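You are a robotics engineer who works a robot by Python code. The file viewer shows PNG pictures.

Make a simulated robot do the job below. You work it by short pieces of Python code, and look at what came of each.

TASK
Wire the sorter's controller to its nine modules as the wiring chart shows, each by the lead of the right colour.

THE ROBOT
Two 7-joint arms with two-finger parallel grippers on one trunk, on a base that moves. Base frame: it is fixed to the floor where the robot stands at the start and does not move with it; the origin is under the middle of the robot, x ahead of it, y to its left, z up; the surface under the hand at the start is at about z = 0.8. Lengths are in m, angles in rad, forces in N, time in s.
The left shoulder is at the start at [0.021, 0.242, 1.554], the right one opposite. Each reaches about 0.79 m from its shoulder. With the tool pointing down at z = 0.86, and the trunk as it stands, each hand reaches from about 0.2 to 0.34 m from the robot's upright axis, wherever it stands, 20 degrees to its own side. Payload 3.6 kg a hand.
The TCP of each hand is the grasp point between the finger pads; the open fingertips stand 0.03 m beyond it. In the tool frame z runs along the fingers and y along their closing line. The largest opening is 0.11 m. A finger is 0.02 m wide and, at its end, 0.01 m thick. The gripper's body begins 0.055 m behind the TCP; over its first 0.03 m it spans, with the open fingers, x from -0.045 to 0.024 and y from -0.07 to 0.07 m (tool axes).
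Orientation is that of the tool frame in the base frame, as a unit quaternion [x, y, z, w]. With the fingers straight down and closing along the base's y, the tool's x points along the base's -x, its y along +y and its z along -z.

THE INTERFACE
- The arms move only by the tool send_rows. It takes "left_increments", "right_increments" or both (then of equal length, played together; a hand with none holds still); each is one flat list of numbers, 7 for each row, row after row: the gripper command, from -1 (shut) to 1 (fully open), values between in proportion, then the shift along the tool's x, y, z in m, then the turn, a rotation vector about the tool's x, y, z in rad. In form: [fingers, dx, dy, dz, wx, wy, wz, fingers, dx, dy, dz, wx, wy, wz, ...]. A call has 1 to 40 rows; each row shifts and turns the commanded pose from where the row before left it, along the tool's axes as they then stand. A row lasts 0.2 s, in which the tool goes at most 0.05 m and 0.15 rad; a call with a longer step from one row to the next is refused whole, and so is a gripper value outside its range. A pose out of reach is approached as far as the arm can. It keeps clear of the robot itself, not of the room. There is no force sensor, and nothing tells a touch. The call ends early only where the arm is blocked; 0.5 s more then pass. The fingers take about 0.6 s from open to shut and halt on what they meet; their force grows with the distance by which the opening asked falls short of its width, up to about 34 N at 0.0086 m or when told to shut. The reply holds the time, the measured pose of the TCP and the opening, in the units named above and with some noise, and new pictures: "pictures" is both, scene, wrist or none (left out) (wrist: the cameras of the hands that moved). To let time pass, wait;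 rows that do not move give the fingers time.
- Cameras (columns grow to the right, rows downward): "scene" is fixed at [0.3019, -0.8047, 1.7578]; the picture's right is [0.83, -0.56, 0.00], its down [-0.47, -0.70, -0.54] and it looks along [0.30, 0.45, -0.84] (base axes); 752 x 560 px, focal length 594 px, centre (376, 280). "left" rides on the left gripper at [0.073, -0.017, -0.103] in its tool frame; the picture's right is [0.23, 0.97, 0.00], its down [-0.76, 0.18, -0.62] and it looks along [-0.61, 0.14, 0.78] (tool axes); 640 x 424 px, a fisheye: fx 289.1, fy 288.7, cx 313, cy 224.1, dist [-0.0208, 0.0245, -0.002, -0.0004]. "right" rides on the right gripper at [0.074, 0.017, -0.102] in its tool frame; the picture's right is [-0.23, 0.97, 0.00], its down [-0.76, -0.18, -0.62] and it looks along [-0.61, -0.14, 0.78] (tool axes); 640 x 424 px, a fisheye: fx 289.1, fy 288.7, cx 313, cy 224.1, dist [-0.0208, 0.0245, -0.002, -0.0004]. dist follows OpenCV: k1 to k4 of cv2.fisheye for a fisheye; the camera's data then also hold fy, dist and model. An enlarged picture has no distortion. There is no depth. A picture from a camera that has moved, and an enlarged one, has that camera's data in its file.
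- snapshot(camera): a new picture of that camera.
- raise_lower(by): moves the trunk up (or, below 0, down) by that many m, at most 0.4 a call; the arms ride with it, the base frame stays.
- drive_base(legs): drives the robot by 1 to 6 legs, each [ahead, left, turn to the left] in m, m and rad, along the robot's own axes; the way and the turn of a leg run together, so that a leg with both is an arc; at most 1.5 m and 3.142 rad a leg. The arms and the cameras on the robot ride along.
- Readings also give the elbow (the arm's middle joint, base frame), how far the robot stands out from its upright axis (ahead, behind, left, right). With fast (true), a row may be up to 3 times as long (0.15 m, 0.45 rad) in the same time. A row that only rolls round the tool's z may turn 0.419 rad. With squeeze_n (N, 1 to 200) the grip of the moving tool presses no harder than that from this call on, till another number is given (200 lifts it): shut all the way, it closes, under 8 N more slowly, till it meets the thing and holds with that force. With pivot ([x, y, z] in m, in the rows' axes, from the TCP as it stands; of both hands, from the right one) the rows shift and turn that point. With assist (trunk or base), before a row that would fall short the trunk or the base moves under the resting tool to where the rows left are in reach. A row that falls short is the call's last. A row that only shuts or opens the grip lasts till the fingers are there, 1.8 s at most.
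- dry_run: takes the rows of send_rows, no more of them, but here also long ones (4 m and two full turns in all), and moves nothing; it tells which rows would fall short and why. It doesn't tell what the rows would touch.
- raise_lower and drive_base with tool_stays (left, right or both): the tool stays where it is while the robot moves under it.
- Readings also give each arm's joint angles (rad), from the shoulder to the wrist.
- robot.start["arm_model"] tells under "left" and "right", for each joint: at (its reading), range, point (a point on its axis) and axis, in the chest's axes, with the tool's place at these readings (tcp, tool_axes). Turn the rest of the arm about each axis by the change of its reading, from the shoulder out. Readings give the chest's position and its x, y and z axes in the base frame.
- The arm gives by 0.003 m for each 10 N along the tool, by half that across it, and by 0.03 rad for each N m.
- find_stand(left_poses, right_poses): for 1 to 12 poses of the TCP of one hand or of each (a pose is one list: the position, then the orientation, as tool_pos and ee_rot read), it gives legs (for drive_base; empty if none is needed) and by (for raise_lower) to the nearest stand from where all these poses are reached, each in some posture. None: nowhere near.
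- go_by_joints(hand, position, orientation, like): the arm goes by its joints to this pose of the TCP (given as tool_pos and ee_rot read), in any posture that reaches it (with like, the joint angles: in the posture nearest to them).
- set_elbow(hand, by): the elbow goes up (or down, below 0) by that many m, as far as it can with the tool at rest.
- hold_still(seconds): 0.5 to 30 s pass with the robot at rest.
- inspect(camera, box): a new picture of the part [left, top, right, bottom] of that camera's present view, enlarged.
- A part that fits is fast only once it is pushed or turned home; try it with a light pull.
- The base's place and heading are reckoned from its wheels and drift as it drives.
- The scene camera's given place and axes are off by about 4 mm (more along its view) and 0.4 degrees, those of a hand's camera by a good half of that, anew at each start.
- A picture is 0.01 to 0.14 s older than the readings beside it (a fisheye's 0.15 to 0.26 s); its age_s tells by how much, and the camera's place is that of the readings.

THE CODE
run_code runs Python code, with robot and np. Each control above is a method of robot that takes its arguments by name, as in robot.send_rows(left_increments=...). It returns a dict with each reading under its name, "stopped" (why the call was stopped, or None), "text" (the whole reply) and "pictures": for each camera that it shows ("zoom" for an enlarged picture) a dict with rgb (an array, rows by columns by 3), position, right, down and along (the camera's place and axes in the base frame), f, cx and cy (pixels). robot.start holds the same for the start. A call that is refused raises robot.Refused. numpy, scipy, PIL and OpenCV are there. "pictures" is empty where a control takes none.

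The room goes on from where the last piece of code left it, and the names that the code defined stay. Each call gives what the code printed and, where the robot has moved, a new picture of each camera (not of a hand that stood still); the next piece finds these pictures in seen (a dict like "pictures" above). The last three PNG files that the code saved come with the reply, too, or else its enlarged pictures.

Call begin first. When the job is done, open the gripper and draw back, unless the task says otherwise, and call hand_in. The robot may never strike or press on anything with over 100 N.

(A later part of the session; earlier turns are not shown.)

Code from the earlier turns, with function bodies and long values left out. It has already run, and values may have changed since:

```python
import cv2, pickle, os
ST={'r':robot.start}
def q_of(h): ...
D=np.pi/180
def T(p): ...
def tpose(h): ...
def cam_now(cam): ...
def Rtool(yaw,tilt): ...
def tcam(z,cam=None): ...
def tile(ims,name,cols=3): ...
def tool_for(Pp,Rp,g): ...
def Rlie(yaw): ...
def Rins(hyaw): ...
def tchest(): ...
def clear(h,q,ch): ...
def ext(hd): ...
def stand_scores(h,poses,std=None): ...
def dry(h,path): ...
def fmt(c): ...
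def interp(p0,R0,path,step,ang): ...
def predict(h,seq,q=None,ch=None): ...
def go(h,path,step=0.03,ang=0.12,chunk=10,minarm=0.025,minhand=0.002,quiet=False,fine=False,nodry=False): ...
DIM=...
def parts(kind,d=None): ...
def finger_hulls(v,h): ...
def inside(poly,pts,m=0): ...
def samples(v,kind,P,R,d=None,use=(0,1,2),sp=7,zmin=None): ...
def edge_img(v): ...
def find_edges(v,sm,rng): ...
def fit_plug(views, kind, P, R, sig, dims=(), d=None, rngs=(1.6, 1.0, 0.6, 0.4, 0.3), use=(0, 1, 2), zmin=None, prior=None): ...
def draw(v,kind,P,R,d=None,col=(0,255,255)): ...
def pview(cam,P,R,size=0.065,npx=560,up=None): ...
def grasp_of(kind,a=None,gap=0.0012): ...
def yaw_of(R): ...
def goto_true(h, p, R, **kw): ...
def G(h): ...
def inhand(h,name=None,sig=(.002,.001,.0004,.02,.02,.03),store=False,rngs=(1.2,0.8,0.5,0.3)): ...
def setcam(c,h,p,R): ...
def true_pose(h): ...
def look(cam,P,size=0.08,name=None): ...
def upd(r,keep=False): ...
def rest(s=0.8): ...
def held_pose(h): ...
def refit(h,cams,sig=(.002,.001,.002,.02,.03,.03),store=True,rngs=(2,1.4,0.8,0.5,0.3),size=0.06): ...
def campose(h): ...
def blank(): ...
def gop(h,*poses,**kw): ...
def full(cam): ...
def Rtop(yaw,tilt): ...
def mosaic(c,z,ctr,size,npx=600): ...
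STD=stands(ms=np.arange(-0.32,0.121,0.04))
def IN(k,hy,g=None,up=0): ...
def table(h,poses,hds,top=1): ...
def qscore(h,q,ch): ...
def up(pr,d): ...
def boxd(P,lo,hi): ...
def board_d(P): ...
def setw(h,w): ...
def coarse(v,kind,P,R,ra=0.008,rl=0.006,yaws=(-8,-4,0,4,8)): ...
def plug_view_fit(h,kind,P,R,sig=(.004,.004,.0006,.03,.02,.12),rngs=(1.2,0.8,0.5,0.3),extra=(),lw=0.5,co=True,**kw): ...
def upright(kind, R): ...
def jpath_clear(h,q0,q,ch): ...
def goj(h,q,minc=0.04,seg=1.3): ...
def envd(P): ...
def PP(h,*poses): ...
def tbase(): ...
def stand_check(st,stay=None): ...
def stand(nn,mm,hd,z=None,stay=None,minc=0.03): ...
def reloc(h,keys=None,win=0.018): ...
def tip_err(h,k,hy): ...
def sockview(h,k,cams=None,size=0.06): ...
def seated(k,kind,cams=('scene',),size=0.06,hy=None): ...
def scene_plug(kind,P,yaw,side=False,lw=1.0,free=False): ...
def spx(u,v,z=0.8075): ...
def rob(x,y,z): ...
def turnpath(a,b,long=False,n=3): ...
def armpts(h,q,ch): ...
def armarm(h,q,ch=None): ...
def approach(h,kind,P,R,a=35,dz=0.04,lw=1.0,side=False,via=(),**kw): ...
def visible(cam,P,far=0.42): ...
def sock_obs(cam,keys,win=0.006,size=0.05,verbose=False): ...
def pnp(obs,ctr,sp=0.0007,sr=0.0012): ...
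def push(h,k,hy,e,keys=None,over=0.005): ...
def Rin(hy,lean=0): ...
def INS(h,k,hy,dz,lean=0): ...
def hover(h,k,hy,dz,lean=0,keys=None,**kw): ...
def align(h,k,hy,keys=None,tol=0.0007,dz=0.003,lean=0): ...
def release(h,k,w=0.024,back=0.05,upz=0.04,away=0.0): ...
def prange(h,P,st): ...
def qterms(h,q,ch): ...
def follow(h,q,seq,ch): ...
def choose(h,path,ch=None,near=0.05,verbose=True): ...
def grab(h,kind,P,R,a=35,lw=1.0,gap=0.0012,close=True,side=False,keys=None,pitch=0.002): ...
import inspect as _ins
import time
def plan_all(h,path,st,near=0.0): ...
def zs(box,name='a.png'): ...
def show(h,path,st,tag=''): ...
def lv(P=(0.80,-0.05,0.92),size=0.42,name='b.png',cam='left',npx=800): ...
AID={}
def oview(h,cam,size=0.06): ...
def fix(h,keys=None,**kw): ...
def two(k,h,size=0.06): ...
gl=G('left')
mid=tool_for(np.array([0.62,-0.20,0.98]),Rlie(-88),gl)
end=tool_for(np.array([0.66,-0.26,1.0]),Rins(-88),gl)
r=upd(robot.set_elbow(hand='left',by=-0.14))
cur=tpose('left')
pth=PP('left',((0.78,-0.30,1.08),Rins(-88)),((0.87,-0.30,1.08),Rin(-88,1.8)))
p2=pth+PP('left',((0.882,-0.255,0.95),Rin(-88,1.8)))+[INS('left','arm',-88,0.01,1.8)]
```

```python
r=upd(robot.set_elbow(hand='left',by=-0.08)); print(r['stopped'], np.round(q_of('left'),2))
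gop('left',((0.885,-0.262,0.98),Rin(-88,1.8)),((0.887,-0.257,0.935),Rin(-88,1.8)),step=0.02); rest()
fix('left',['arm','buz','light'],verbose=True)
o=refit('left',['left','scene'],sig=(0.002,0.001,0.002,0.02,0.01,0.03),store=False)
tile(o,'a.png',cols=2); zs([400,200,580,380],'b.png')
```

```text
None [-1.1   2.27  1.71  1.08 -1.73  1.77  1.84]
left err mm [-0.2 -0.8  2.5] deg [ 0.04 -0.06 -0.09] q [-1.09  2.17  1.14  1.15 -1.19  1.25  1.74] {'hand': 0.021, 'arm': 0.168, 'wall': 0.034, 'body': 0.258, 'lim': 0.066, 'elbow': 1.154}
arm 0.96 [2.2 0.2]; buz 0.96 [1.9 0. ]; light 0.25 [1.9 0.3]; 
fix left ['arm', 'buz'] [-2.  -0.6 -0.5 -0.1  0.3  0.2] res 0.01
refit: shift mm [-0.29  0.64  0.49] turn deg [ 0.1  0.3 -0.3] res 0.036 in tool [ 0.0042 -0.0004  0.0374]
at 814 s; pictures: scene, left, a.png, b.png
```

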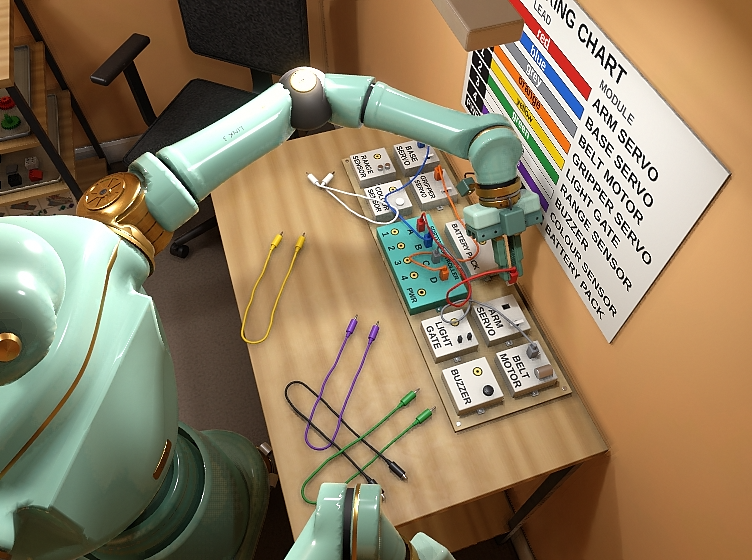

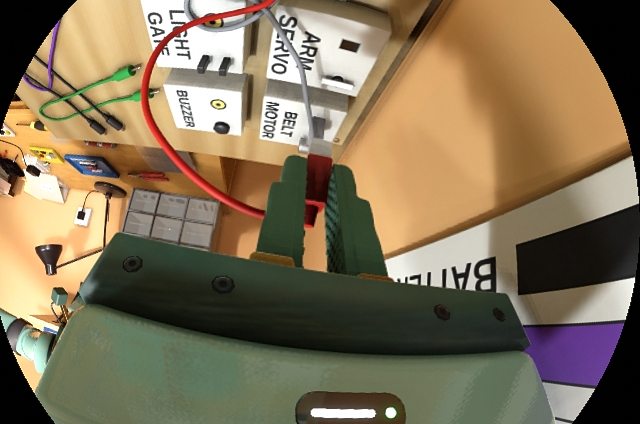

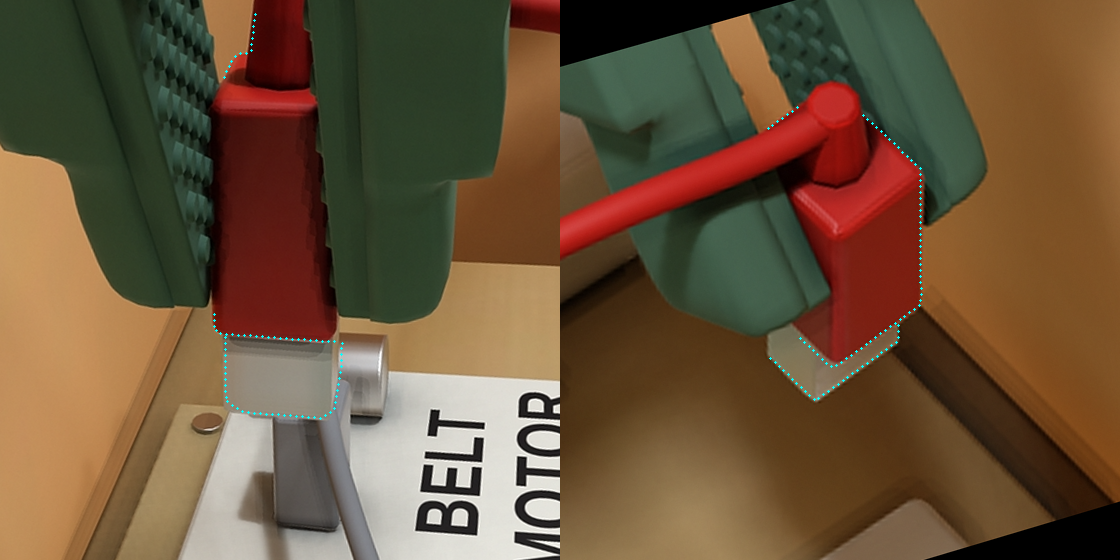

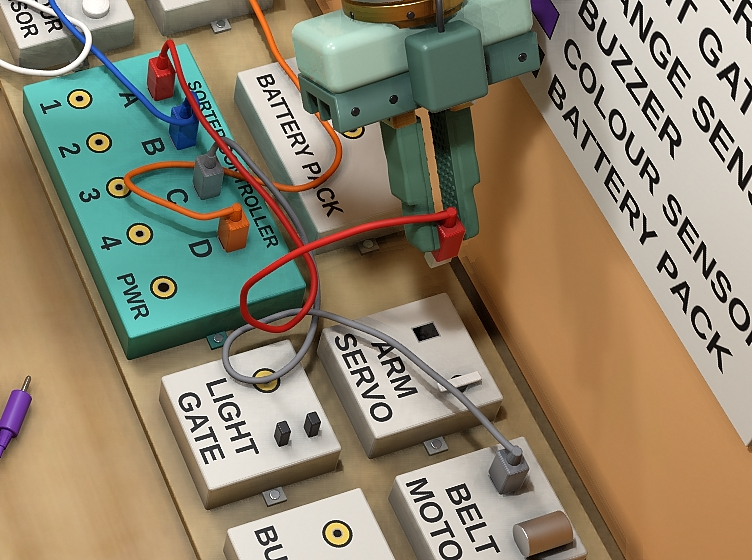

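```python
o=refit('left',['left','scene'],sig=(0.002,0.001,0.002,0.02,0.01,0.03),store=True)
o=refit('left',['left'],sig=(0.0001,0.001,0.0001,0.005,0.002,0.01),store=True)
tp=INS('left','arm',-88,0.012,1.8)
print(dry('left',[tp,INS('left','arm',-88,-0.02,1.8)]))
goto_true('left',tp[0]+[-0.005,0,0.015],tp[1],step=0.012); rest(0.6); fix('left',['arm','buz','light'],verbose=True); tip_err('left','arm',-88)
goto_true('left',tp[0]+[-0.002,0,0],tp[1],step=0.008,minhand=0.001); rest(); fix('left',['arm','buz','light'],verbose=True); tip_err('left','arm',-88)
ims=sockview('left','arm',['left','scene'])
tile(ims,'a.png',cols=3)
```

```text
refit: shift mm [-0.29  0.64  0.49] turn deg [ 0.1  0.3 -0.3] res 0.037 in tool [ 0.0043 -0.0004  0.0374]
refit: shift mm [-0.01 -0.22 -0.01] turn deg [-0.  -0.  -0.1] res 0.024 in tool [ 0.0042 -0.0001  0.0374]
every row is in reach
left err mm [-1.6 -0.6  0.2] deg [-0.38 -0.17  0.19] q [-1.15  2.23  0.96  1.08 -0.92  1.09  1.61] {'hand': 0.012, 'arm': 0.151, 'wall': 0.026, 'body': 0.254, 'lim': 0.005, 'elbow': 1.075}
arm 0.84 [1.2 0.1]; buz 0.94 [ 0.5 -1.2]; light 0.54 [ 0.6 -0.2]; 
fix left ['buz'] [-0.7  0.4 -0.4  0.2  0.  -0.3] res 0.0
tip off socket mm [-4.85  1.83 27.38] tilt/turn deg [-0.5 -1.9  0.3]
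left err mm [-0.9  0.3  0.7] deg [0.21 0.34 0.03] q [-1.13  2.28  0.86  1.03 -0.82  1.08  1.55] {'hand': 0.007, 'arm': 0.141, 'wall': 0.02, 'body': 0.251, 'lim': 0.026, 'elbow': 1.031}
arm 0.84 [1.4 0.3]; buz 0.96 [1.4 0. ]; light 0.49 [1.3 0.1]; 
fix left ['buz'] [-1.2  0.3  0.1  0.   0.2 -0.4] res 0.01
tip off socket mm [-2.47 -1.08 11.09] tilt/turn deg [ 0.2 -1.5 -0.3]
at 818 s; pictures: scene, left, a.png
```

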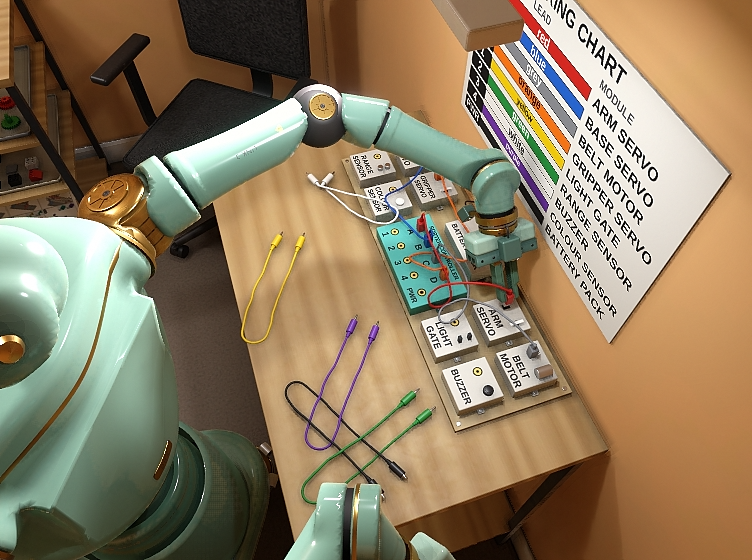

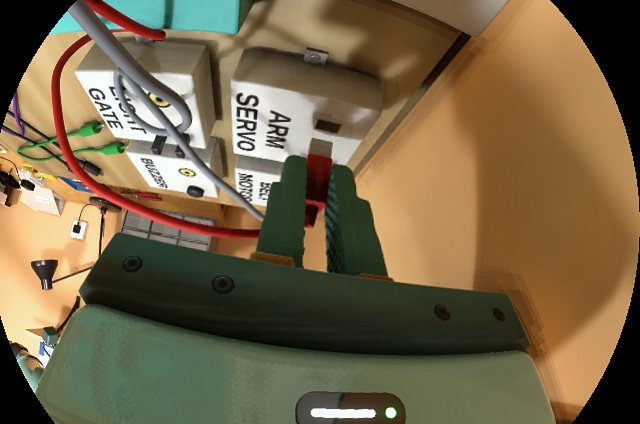

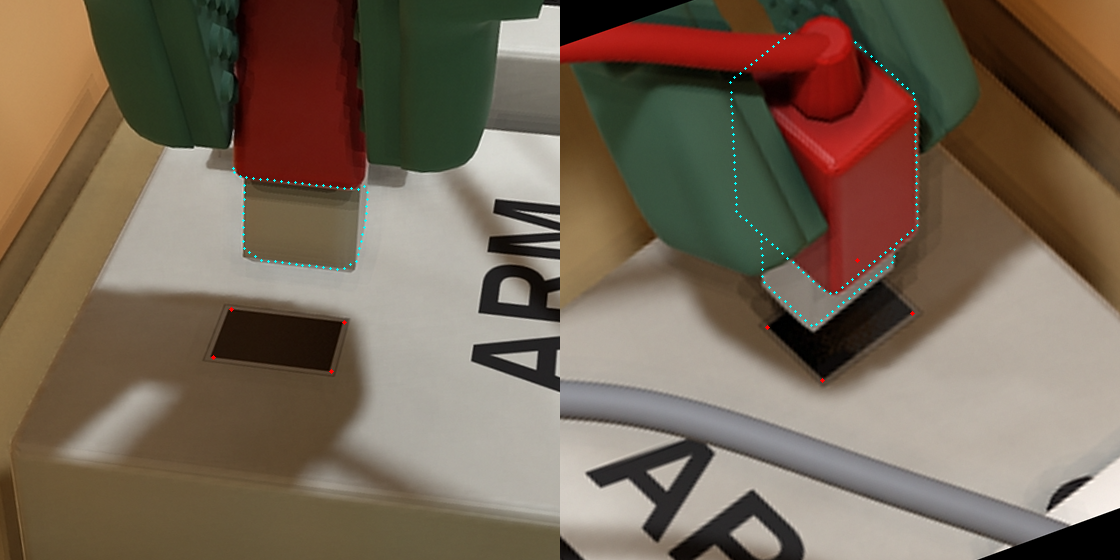

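```python
AID['left']=('buz','scene')
e=align('left','arm',-88,['buz'],lean=1.8,dz=0.004)
AID.pop('left')
push('left','arm',-88,e,['buz'])
rest(0.5); fix('left',['buz']); tip_err('left','arm',-88)
ims=sockview('left','arm',['left','scene'])
tile(ims,'a.png',cols=3)
```

```text
fix left ['buz'] [-0.9  0.6 -0.9  0.3 -0.1 -0.4] res 0.01
   aid: along ray 1.21 mm, left over [-0.19  0.08 -0.04] res 0.065
tip off socket mm [ 0.1  -0.23  4.8 ] tilt/turn deg [ 0.1 -2.   0.2]
fix: no socket seen
  asked -4.5 tip off socket mm [ 1.06  0.71 -3.67] tilt/turn deg [-0.  -2.   0.3]
fix: no socket seen
  asked -12.8 tip off socket mm [ 0.94  0.67 -7.17] tilt/turn deg [-0.5 -2.3  0.4]
fix: no socket seen
  asked -17.8 tip off socket mm [  1.72  -0.95 -11.91] tilt/turn deg [-0.6 -2.4  0.5]
fix: no socket seen
  asked -19.8 tip off socket mm [  0.84   0.23 -12.19] tilt/turn deg [-0.7 -2.3  0.4]
fix: no socket seen
  asked -21.8 tip off socket mm [  1.4   -0.3  -12.89] tilt/turn deg [-0.7 -2.3  0.4]
fix: no socket seen
  asked -10.8 tip off socket mm [  1.09   0.58 -11.91] tilt/turn deg [ 0.  -2.2  0.3]
  after light pull: moved 0.99 mm
fix: no socket seen
tip off socket mm [  1.43   0.21 -12.3 ] tilt/turn deg [-0.  -2.3  0.3]
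at 829 s; pictures: scene, left, a.png
```

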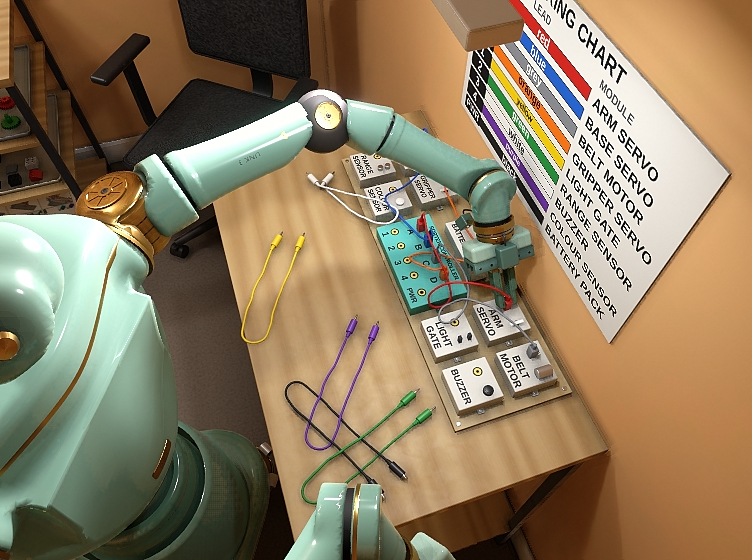

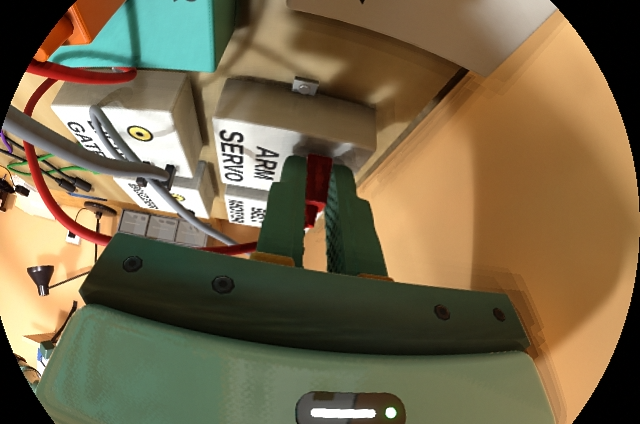

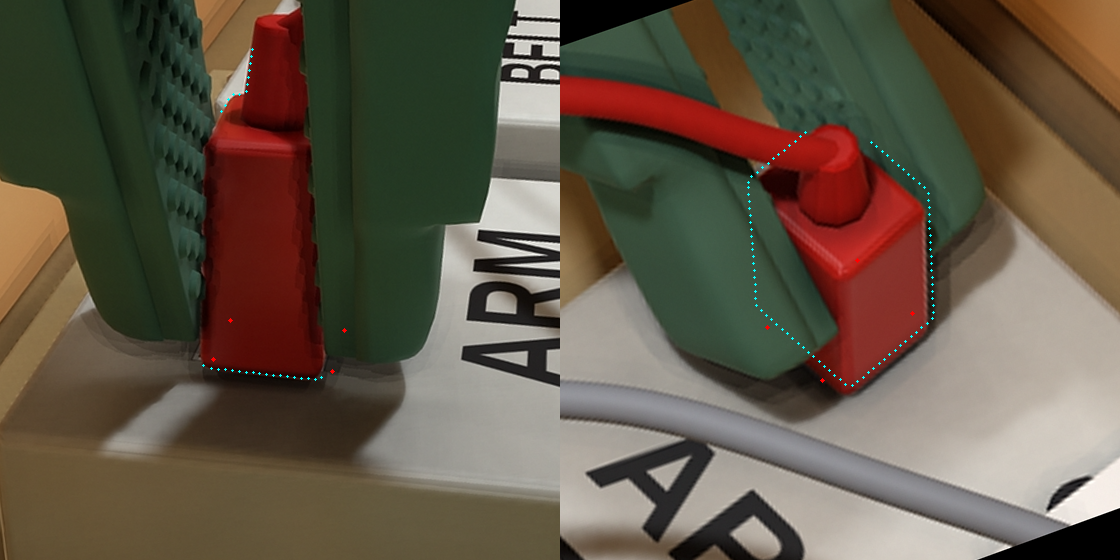

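```python
release('left','arm',away=0.0025)
fix('left',['buz','light'],verbose=True)
ims=seated('arm','rect',('left','scene'))+seated('belt','rect',('left','scene'))
tile(ims,'a.png',cols=2)
```

```text
width 0.0238 [ 0.8724 -0.2059  0.9518]
buz 0.94 [-0.  -2.4]; light 0.87 [-0.  -1.3]; 
fix left ['buz', 'light'] [-0.4 -0.3 -1.3  1.2 -0.1 -0.1] res 0.03
at 833 s; pictures: scene, left, a.png
```

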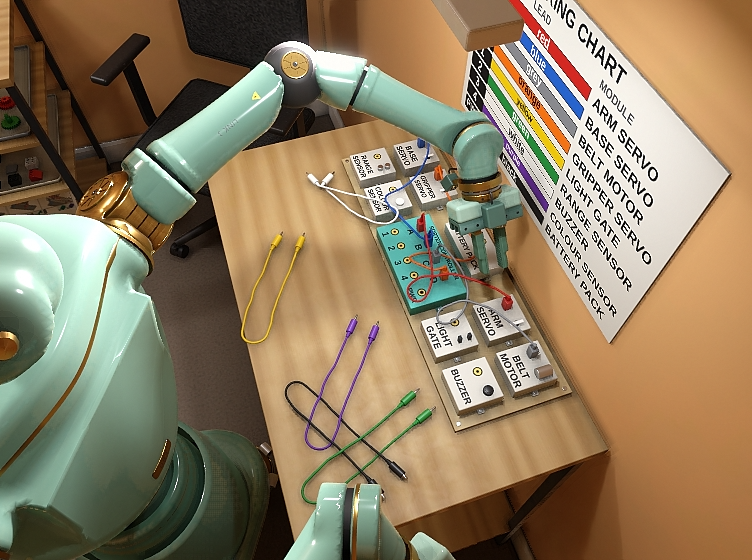

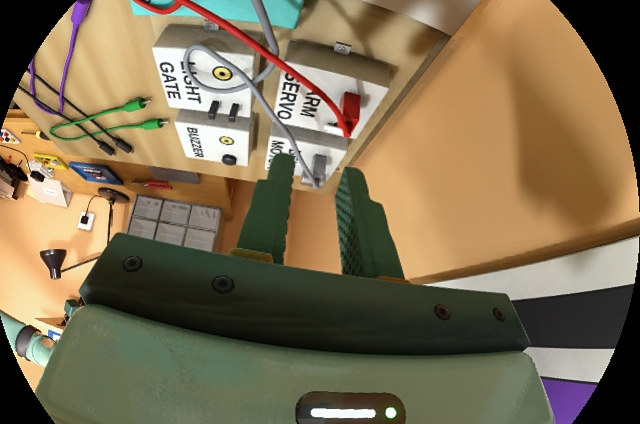

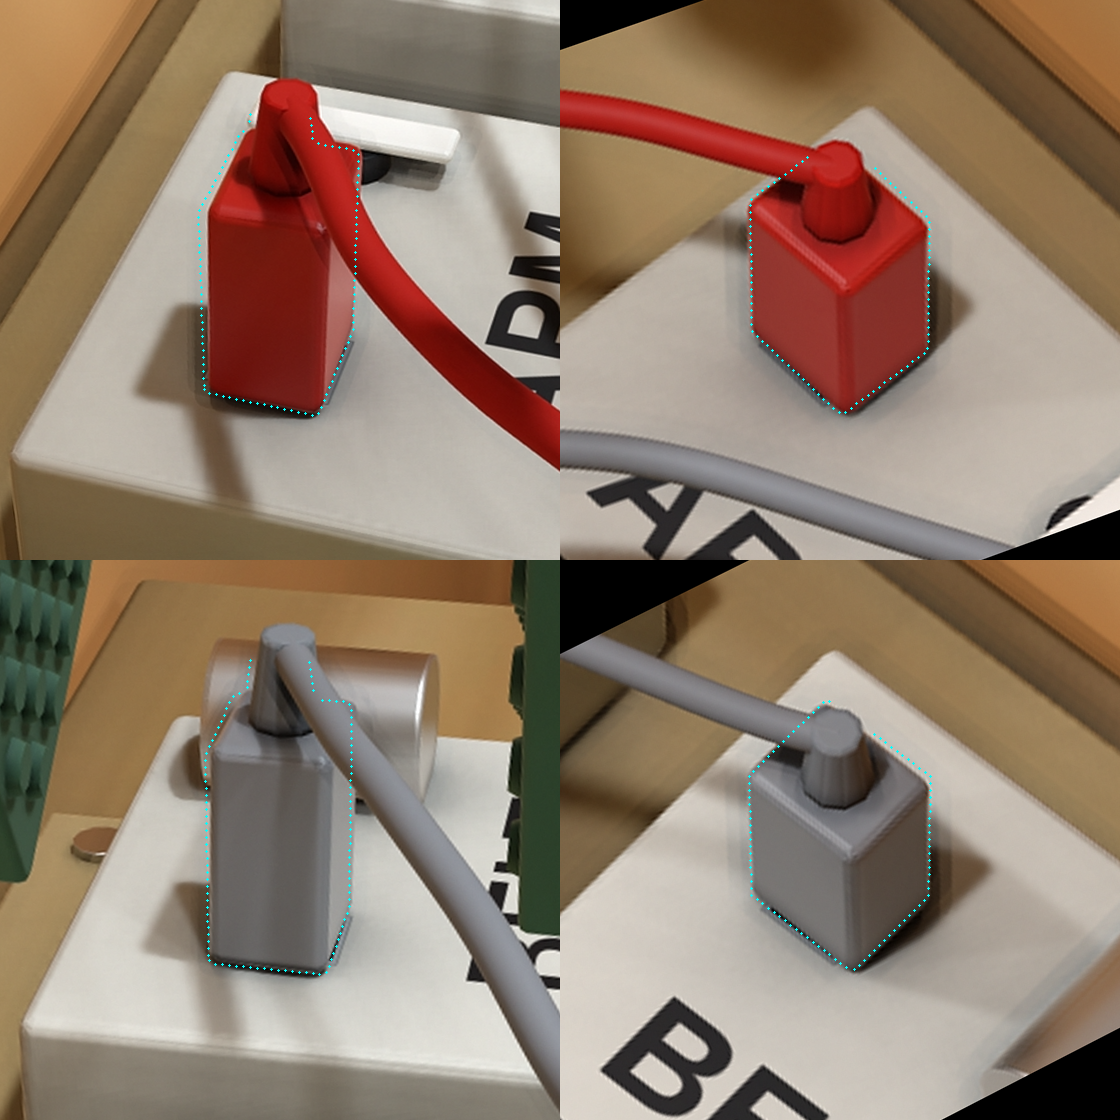

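```python
p,R=tpose('left')
go('left',[(p+[-0.03,0,0.06],R),(np.array([0.68,-0.10,1.03]),R)]); rest()
fix('left',verbose=True)
zs([365,195,505,345],'a.png'); lv(P=(0.79,-0.16,0.86),size=0.25,name='b.png');
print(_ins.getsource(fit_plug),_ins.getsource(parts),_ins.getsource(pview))
```

```text
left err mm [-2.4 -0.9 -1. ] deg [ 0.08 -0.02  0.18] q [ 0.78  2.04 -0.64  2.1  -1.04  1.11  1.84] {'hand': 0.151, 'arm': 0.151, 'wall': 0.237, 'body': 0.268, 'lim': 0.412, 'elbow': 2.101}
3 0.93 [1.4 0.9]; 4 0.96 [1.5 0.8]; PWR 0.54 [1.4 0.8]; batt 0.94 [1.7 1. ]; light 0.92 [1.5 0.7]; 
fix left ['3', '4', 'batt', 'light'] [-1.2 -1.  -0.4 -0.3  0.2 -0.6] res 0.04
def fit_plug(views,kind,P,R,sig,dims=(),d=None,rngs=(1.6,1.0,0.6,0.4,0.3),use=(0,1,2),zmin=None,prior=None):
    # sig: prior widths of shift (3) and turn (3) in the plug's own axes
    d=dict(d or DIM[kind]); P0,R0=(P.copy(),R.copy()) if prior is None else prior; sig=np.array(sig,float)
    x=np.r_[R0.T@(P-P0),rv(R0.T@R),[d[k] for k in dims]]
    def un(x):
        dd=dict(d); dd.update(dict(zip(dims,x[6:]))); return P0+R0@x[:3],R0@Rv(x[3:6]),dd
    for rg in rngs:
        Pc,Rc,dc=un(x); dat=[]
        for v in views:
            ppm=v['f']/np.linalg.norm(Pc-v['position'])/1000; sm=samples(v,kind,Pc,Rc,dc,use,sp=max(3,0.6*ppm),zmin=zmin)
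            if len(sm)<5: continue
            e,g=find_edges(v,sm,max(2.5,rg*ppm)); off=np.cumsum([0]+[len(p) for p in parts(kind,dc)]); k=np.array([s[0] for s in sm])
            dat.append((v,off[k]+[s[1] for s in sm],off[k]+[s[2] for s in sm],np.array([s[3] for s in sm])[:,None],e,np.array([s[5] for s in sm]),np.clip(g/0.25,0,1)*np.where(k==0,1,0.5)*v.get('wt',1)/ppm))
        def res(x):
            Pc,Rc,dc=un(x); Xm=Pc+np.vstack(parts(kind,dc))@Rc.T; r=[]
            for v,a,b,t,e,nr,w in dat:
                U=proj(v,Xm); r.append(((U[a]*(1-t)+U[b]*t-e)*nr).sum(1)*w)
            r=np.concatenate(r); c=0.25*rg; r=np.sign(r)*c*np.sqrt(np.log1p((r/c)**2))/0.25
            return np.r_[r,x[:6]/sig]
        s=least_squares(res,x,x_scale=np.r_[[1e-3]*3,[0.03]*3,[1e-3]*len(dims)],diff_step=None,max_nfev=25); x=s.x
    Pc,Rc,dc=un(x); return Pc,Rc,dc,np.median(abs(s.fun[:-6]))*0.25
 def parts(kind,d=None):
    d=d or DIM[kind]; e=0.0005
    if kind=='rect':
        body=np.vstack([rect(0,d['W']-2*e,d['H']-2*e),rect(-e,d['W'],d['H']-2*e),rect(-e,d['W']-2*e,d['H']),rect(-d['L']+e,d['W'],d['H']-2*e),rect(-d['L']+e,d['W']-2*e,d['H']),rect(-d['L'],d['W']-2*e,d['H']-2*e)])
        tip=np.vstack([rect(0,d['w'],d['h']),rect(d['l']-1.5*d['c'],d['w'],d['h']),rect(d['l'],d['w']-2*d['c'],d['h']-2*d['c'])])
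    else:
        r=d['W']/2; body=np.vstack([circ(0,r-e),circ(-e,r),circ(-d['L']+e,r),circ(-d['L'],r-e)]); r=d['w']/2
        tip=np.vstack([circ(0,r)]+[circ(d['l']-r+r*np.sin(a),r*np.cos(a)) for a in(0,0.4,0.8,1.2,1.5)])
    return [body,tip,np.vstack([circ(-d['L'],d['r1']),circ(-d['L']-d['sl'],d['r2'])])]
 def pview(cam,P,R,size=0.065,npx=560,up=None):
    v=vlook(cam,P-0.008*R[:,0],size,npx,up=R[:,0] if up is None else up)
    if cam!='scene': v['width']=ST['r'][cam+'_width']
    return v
at 837 s; pictures: scene, left, a.png, b.png
```

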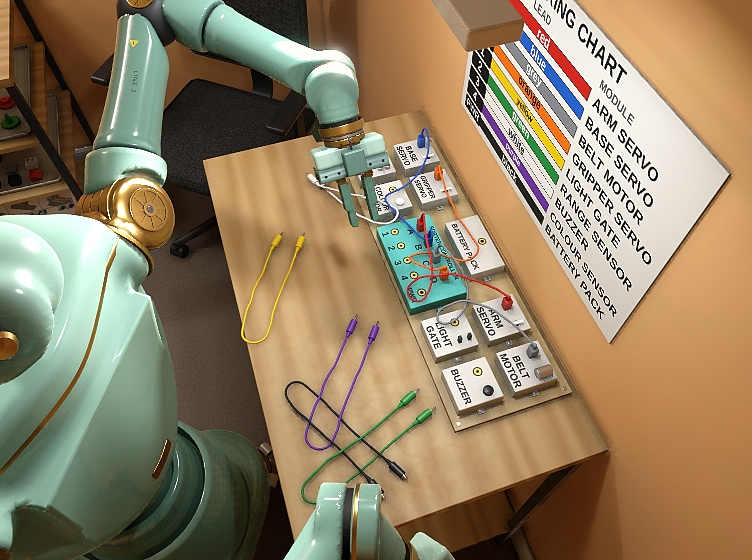

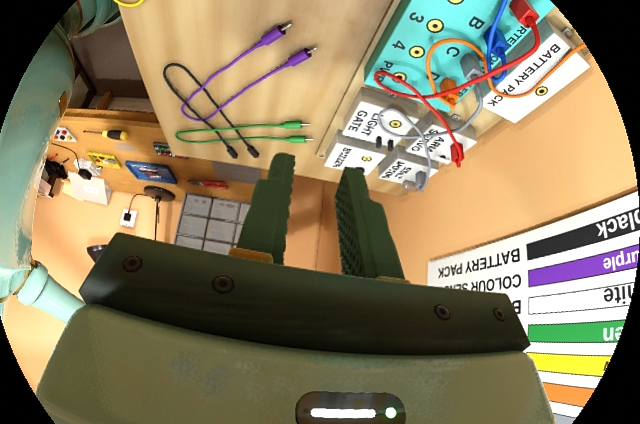

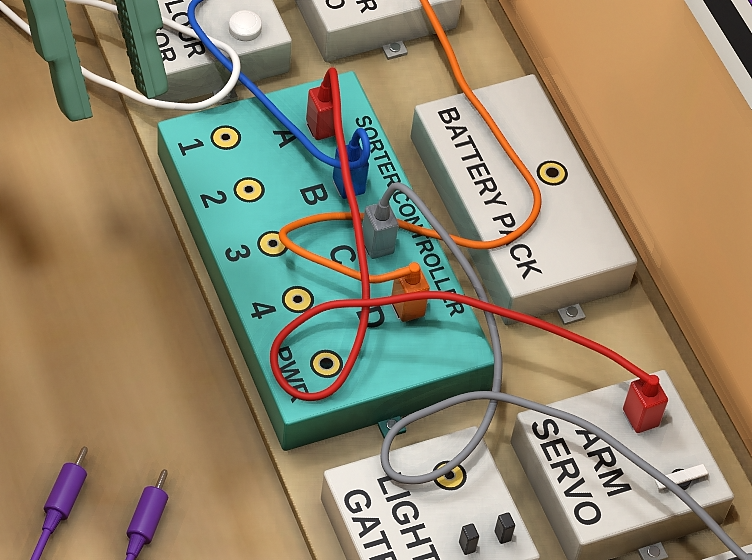

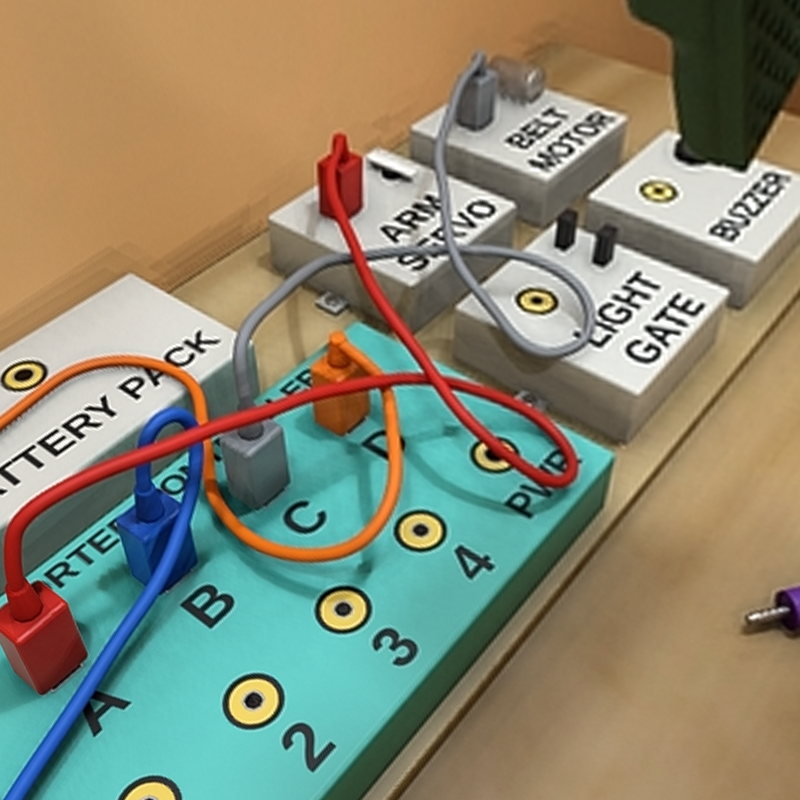

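```python
res=[]; ims=[]
for px,yw in [((354,319),52),((376,327),52)]:
    P=spx(*px,0.8065); P,R,im=scene_plug('round',P,yw,lw=0.6)
    vs=[pview(c,P,R,size=0.07) for c in ('scene','left')]
    for v in vs: v['lw']=0.6
    d=dict(DIM['round'])
    for it in range(2):
        P,R,d,e=fit_plug(vs,'round',P,R,(.003,.003,.002,1e-3,.04,.1),dims=('L','W','l','w','sl','r1','r2'),d=d)
    print(P,yaw_of(R),np.arcsin(R[2,0])/D,{k:round(x*1000,2) for k,x in d.items()},e); res.append((P,R,d))
    ims+=[draw(v,'round',P,R,d) for v in vs]
tile(ims,'a.png',cols=2)
```

```text
plug [ 0.6339 -0.1785  0.8065] yaw 50.1 pitch 1.8 roll -5.0 res 0.043
[ 0.6338 -0.1785  0.806 ] 50.71200400172092 -0.5461488298122258 {'L': np.float64(26.4), 'W': np.float64(12.85), 'H': 13.0, 'l': np.float64(12.06), 'w': np.float64(3.13), 'h': 3.5, 'c': 1.0, 'sl': np.float64(0.98), 'r1': np.float64(4.13), 'r2': np.float64(3.69)} 0.03513785793260314
plug [ 0.6675 -0.2036  0.8065] yaw 51.8 pitch 2.2 roll 4.1 res 0.065
[ 0.6675 -0.2036  0.806 ] 52.275405534041354 -0.3637940728604113 {'L': np.float64(26.38), 'W': np.float64(12.84), 'H': 13.0, 'l': np.float64(12.21), 'w': np.float64(3.37), 'h': 3.5, 'c': 1.0, 'sl': np.float64(-0.7), 'r1': np.float64(4.21), 'r2': np.float64(3.77)} 0.013002394186891633
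at 837 s; pictures: a.png
```

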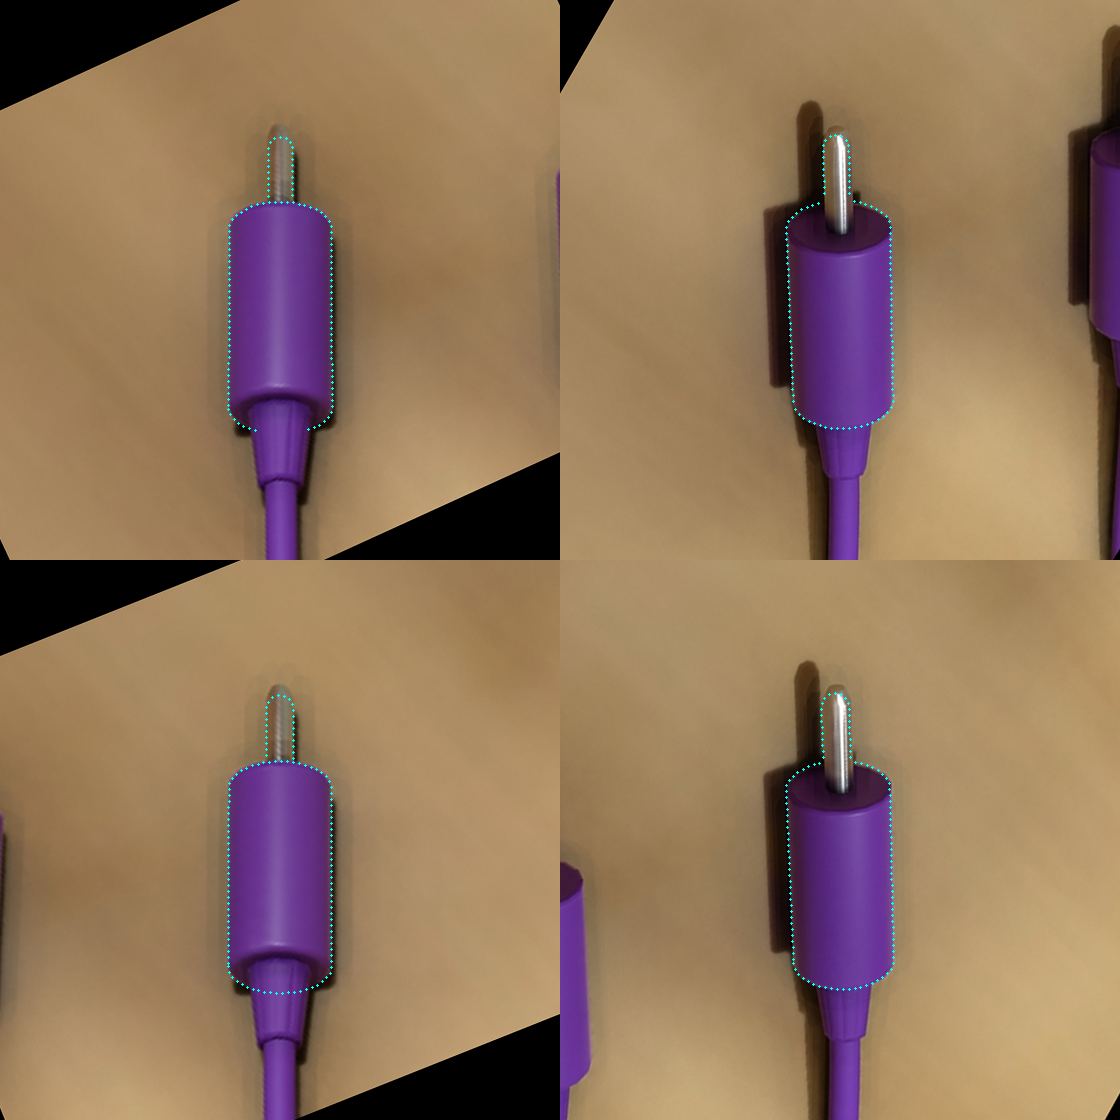

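```python
DIM['round'].update(L=0.0264,W=0.0128,H=0.0128,l=0.0137,w=0.0035,h=0.0035,sl=0.010,r1=0.0039,r2=0.0028)
PLG={}; ims=[]
for nm,px,yw,lw in [('y1',(280,236),56,.6),('y2',(302,237),56,.6),('p1',(354,319),51,.6),('p2',(376,327),52,.6),('g1',(413,394),16,.6),('g2',(429,412),16,.6),('k1',(402,476),-60,1.0)]:
    print(nm,end=' '); P,R,im=scene_plug('round',spx(*px,0.8064),yw,lw=lw); PLG[nm]=(P,R); ims.append(cv2.resize(im,(400,400)))
tile(ims,'a.png',cols=4)
gq=grasp_of('round',35*D)
for nm,k in [('y2','1'),('p2','4'),('p1','4'),('k1','PWR'),('g1','2')]:
    P,R=PLG[nm]; pk=tool_for(P,Rlie(yaw_of(R)),gq)
    for h,hds in [('right',[0,15,30]),('left',[-30,-15,0])]:
        L=STD[0]; s=stand_scores(h,[pk,up(pk,0.05),IN(k,0,gq),IN(k,0,gq,up=0.05)]).min(0); o=[]
        for hd in hds:
            i=np.where(L[:,2]==hd)[0]; b=s[i].max(1); j=i[b.argmax()]; o.append((np.round(L[j],2).tolist(),np.round(s[j],2).tolist()))
        print(nm,k,h,o)
```

```text
y1 plug [0.5489 0.0553 0.8065] yaw 49.2 pitch -0.4 roll 1.7 res 0.052
y2 plug [0.5914 0.0375 0.8065] yaw 56.3 pitch 0.5 roll -1.6 res 0.057
p1 plug [ 0.6337 -0.1786  0.8063] yaw 51.1 pitch -1.8 roll -2.2 res 0.026
p2 plug [ 0.6674 -0.2037  0.8063] yaw 52.5 pitch -1.6 roll 1.4 res 0.023
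g1 plug [ 0.6873 -0.3465  0.8064] yaw 24.0 pitch -0.8 roll 0.9 res 0.039
g2 plug [ 0.7014 -0.385   0.8063] yaw 20.5 pitch -0.6 roll 0.0 res 0.025
k1 plug [ 0.6224 -0.4687  0.8064] yaw -61.6 pitch -1.3 roll 0.5 res 0.064
y2 1 right [([0.15, -0.08, 0.0, 1.2], [0.34, 1.43]), ([0.16, -0.2, 15.0, 1.2], [0.07, 1.43]), ([0.14, -0.32, 30.0, 1.06], [0.06, 1.43])]
y2 1 left [([0.14, -0.24, -30.0, 1.3], [0.8, 1.43]), ([0.16, -0.32, -15.0, 1.3], [0.78, 1.43]), ([0.21, -0.32, 0.0, 1.3], [0.49, 1.43])]
p2 4 right [([0.21, -0.04, 0.0, 1.3], [0.41, 1.42]), ([0.16, -0.08, 15.0, 1.3], [0.49, 1.42]), ([0.14, -0.28, 30.0, 1.3], [1.03, 1.42])]
p2 4 left [([0.14, -0.32, -30.0, 1.3], [0.67, 1.42]), ([0.16, -0.32, -15.0, 1.3], [0.65, 1.42]), ([0.1, -0.32, 0.0, 1.12], [0.69, 1.42])]
p1 4 right [([0.21, -0.04, 0.0, 1.3], [0.41, 1.43]), ([0.16, -0.04, 15.0, 1.3], [0.31, 1.43]), ([0.14, -0.28, 30.0, 1.3], [1.03, 1.43])]
p1 4 left [([0.14, -0.16, -30.0, 1.3], [0.52, 1.43]), ([0.1, -0.32, -15.0, 1.3], [0.82, 1.43]), ([0.15, -0.32, 0.0, 1.3], [0.76, 1.43])]
k1 PWR right [([0.21, -0.2, 0.0, 1.3], [0.86, 1.43]), ([0.16, -0.2, 15.0, 1.3], [0.71, 1.43]), ([0.14, -0.24, 30.0, 1.3], [0.84, 1.43])]
k1 PWR left [([0.14, -0.2, -30.0, 1.2], [0.04, 1.43]), ([0.16, -0.32, -15.0, 1.2], [0.4, 1.43]), ([0.21, -0.32, 0.0, 1.2], [0.33, 1.43])]
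g1 2 right [([0.21, -0.0, 0.0, 1.3], [0.56, 1.43]), ([0.16, -0.16, 15.0, 1.3], [0.96, 1.43]), ([0.14, -0.2, 30.0, 1.3], [0.98, 1.43])]
g1 2 left [([0.14, -0.32, -30.0, 1.3], [1.07, 1.43]), ([0.16, -0.32, -15.0, 1.3], [0.59, 1.43]), ([0.1, -0.32, 0.0, 1.06], [0.85, 1.29])]
at 837 s; pictures: a.png
```

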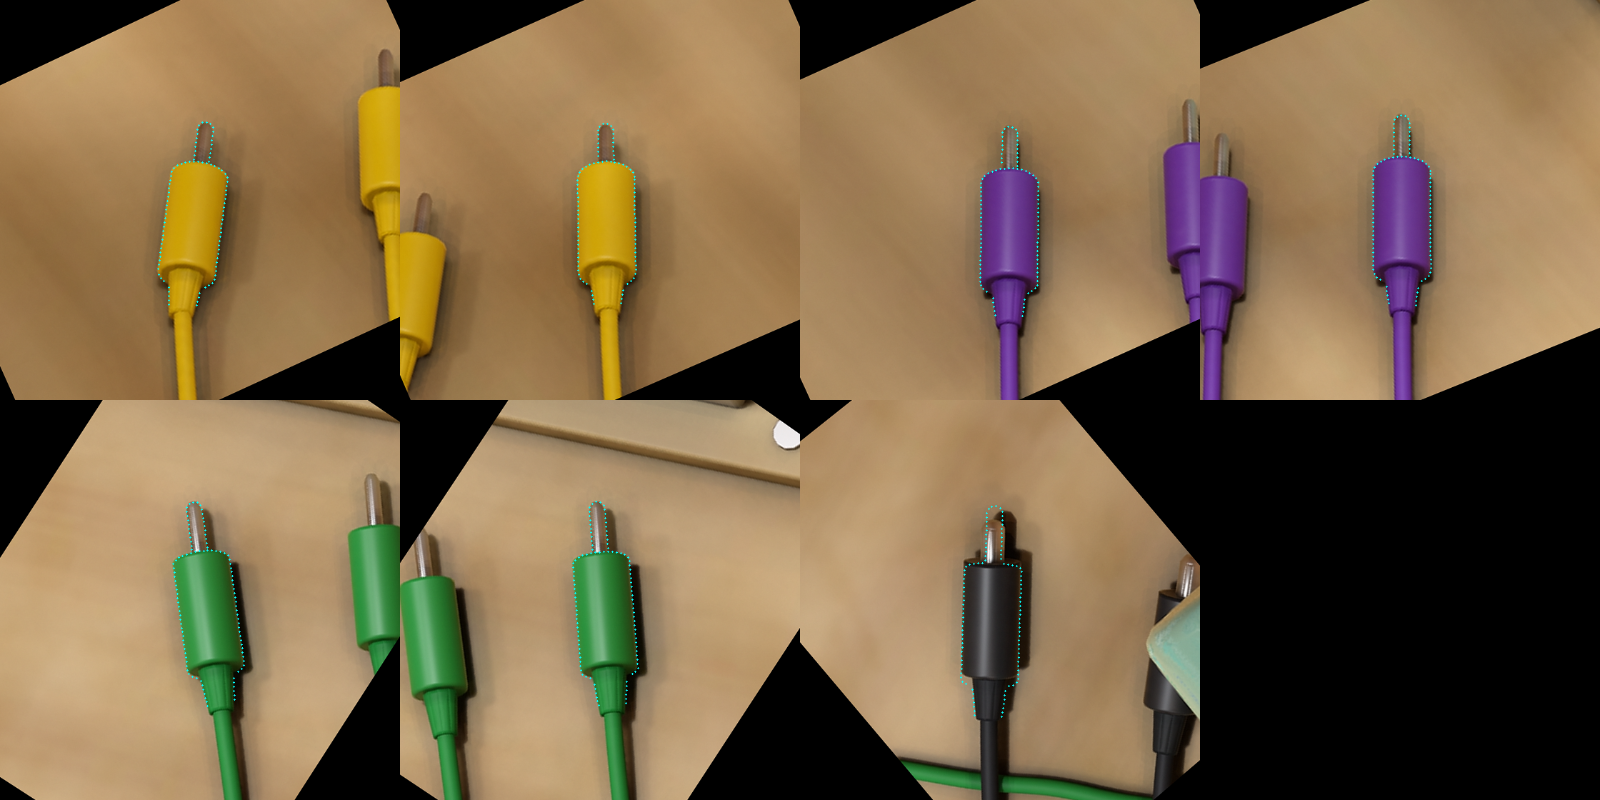

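```python
p,R=tpose('left'); go('left',(np.array([0.62,-0.22,1.05]),R)); rest()
ims=[]
for nm,px,yw in [('w2',(331,175),45),('w1',(311,176),115)]:
    print(nm,end=' '); P,R,im=scene_plug('round',spx(*px,0.8064),yw,lw=1.0); PLG[nm]=(P,R); ims.append(im)
tile(ims,'a.png',cols=2)
def search(h,mk,keyposes,hds,nbest=10,zs_=None,nshow=4):
    L=STD[0]; s=stand_scores(h,keyposes).min(0).max(1); ok=np.isin(L[:,2],hds)
    if zs_ is not None: ok&=np.isin(L[:,3],zs_)
    idx=np.where(ok&(s>min(1.0,s[ok].max()-0.1)))[0]; rs=np.random.RandomState(0); idx=rs.permutation(idx)[:nbest]; out=[]
    for i in idx:
        for long in (False,True):
            o=plan_all(h,mk(long),tuple(L[i]))
            if o: out.append((o[0][0],np.round(L[i],3).tolist(),long,o[0]))
    out.sort(key=lambda x:-x[0]); print(h,'of',int((ok&(s>1)).sum()),'stands')
    for x in out[:nshow]: print('  ',x[1],x[2],x[3][1],np.round(x[3][2],2),np.round(x[3][3],2))
    return out
P,R=PLG['w2']; pkw=tool_for(P,Rlie(yaw_of(R)),gq)
hi=tool_for(np.array([0.56,0.20,1.30]),Rlie(45),gq); midw=tool_for(np.array([0.66,-0.02,1.02]),Rlie(45),gq); endw=tool_for(np.array([0.70,-0.08,0.97]),Rins(0),gq)
mk=lambda long:[up(pkw,0.05),pkw,up(pkw,0.1),hi,midw]+turnpath(midw,endw,long,4)+[IN('3',0,gq,up=0.04),IN('3',0,gq)]
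t=time.time()
ol=search('left',mk,[pkw,hi,midw,IN('3',0,gq)],[-30,-15,0]); print(time.time()-t)
orr=search('right',mk,[pkw,hi,midw,IN('3',0,gq)],[0,15,30]); print(time.time()-t)
```

```text
left err mm [-0.7  1.8 -0.9] deg [ 0.08 -0.02  0.18] q [ 0.34  2.04 -0.01  2.35 -1.15  0.88  2.47] {'hand': 0.233, 'arm': 0.204, 'wall': 0.296, 'body': 0.229, 'lim': 0.16, 'elbow': 2.353}
w2 plug [0.7087 0.1775 0.8064] yaw 20.2 pitch -0.7 roll 0.2 res 0.051
w1 plug [0.6421 0.1756 0.8064] yaw 140.3 pitch -3.7 roll 0.6 res 0.029
left of 74 stands
   [0.05, -0.24, 0.0, 1.2] False (1.18, 'lim', 0.3) [ 1.44  0.93 -1.87  1.49  0.49 -0.96 -1.14] [ 1.41  0.28 -1.61  0.97  1.17 -1.04  1.24]
   [-0.1, -0.16, -30.0, 1.12] False (0.81, 'lim', 0.03) [ 0.96  0.09  1.09  1.55  2.48  1.23 -0.74] [1.2  0.07 0.61 0.96 2.24 1.47 2.68]
   [-0.1, -0.32, -30.0, 1.12] False (0.77, 'lim', 0.03) [ 1.35  0.44  1.64  1.2   2.47  1.09 -1.37] [1.36 0.15 1.21 1.03 2.07 1.39 2.15]
   [-0.05, -0.32, -30.0, 1.06] False (0.71, 'lim', 0.52) [ 1.63  0.39  1.68  1.55  2.27  1.36 -1.69] [1.29 0.07 1.   1.48 2.01 1.88 1.92]
122.91653275489807
right of 107 stands
   [-0.1, -0.04, 30.0, 1.12] True (1.29, 'lim', 0.46) [ 1.72  0.33 -1.99  0.97  0.93 -0.84 -1.45] [ 1.47  0.78 -1.29  0.97  1.26 -1.23  1.16]
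   [-0.05, -0.04, 30.0, 1.06] True (1.14, 'lim', 0.62) [ 1.84  0.49 -1.85  1.42  0.97 -1.22 -1.3 ] [ 1.63  1.   -1.39  1.44  1.38 -1.47  1.46]
   [-0.05, -0.0, 30.0, 1.06] True (1.06, 'lim', 0.62) [ 1.77  0.63 -1.72  1.55  0.92 -1.27 -1.34] [ 1.58  1.1  -1.34  1.48  1.38 -1.44  1.39]
   [0.05, 0.08, 0.0, 1.2] True (0.89, 'lim', 0.89) [ 1.39 -0.02 -1.83  1.1   0.57 -0.91 -1.43] [ 0.93  0.06 -0.34  1.03  0.52 -1.39  0.68]
209.9930031299591
at 839 s; pictures: scene, left, a.png
```

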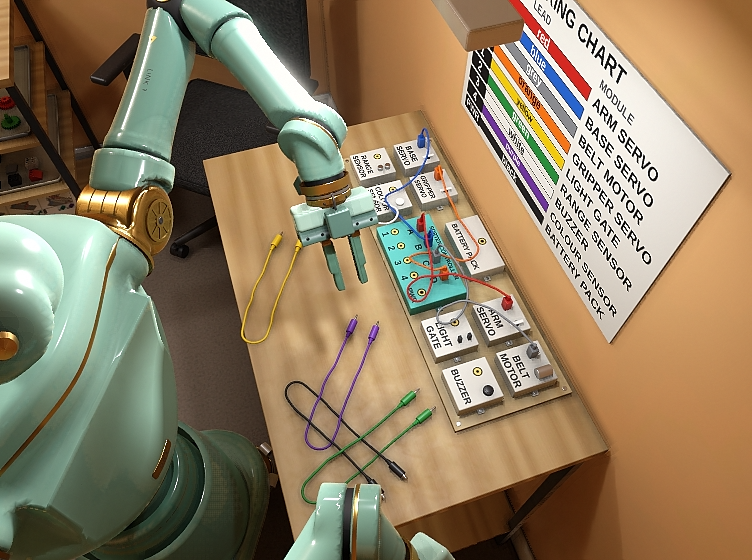

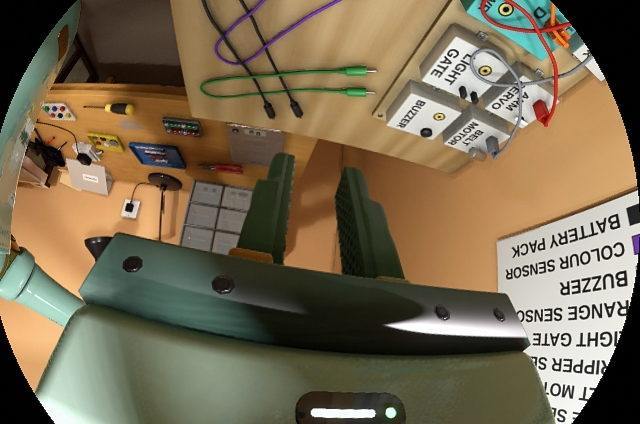

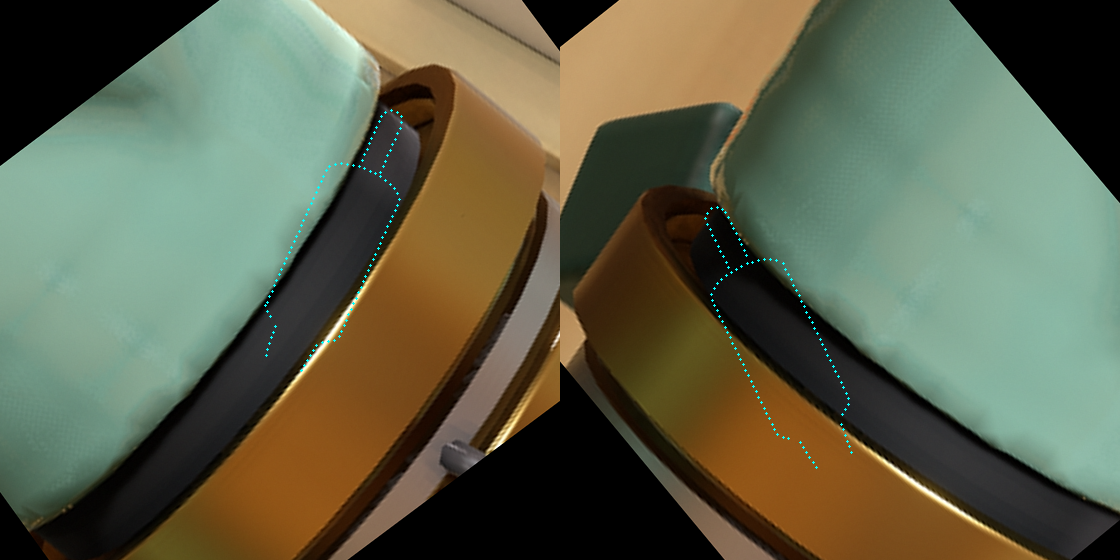

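```python
print(np.round(tcam(cam_now('scene'),'scene')['position'],3) if True else '')
stand(0.05,-0.24,0,1.2)
print(tpose('left')[0],tpose('right')[0])
cur=tpose('right'); tg=(np.array([0.36,-0.62,1.10]),Rtool(30,68))
print(predict('right',interp(*cur,[tg],.04,.15))); print(dry('right',[tg]))
```

```text
[ 0.503 -0.7    1.759]
{'left': (True, {'hand': 0.216, 'arm': 0.216, 'wall': 0.331, 'body': 0.229, 'lim': 0.159, 'elbow': 2.354, 'tip': 0.205}), 'right': (True, {'hand': 0.184, 'arm': 0.184, 'wall': 0.387, 'body': 0.21, 'lim': 0.604, 'elbow': 1.758, 'tip': 0.202})}
stand [ 0.047 -0.241  0.336  1.196] {'left': ([0.12, 2.29, -0.02, 2.26, -0.72, 0.68, 2.18], {'hand': 0.268, 'arm': 0.268, 'wall': 0.518, 'body': 0.249, 'lim': 0.253, 'elbow': 2.26}), 'right': ([2.1, 0.43, -1.9, 1.63, 1.75, -1.79, 2.31], {'hand': 0.198, 'arm': 0.198, 'wall': 0.361, 'body': 0.205, 'lim': 0.664, 'elbow': 1.634})}
[0.4514 0.0281 1.1258] [ 0.6575 -0.4024  1.1159]
(False, array([ 2.6026,  2.5356, -1.9427,  2.4833,  2.2087, -1.3868, -0.0644]), {'hand': 0.219, 'arm': 0.106, 'wall': 0.402, 'body': 0.19, 'lim': 0.03, 'elbow': 1.867})
right hand would fall short: row 4, 5, 6, 7, 8 (row 4: joint 4 at its end (1 is at the shoulder); short by 0.009 m and 0.035 rad; another posture of the arm reaches the last pose; with assist the robot looks for a place from which the rows are in reach)
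at 843 s; pictures: scene, right, left
```

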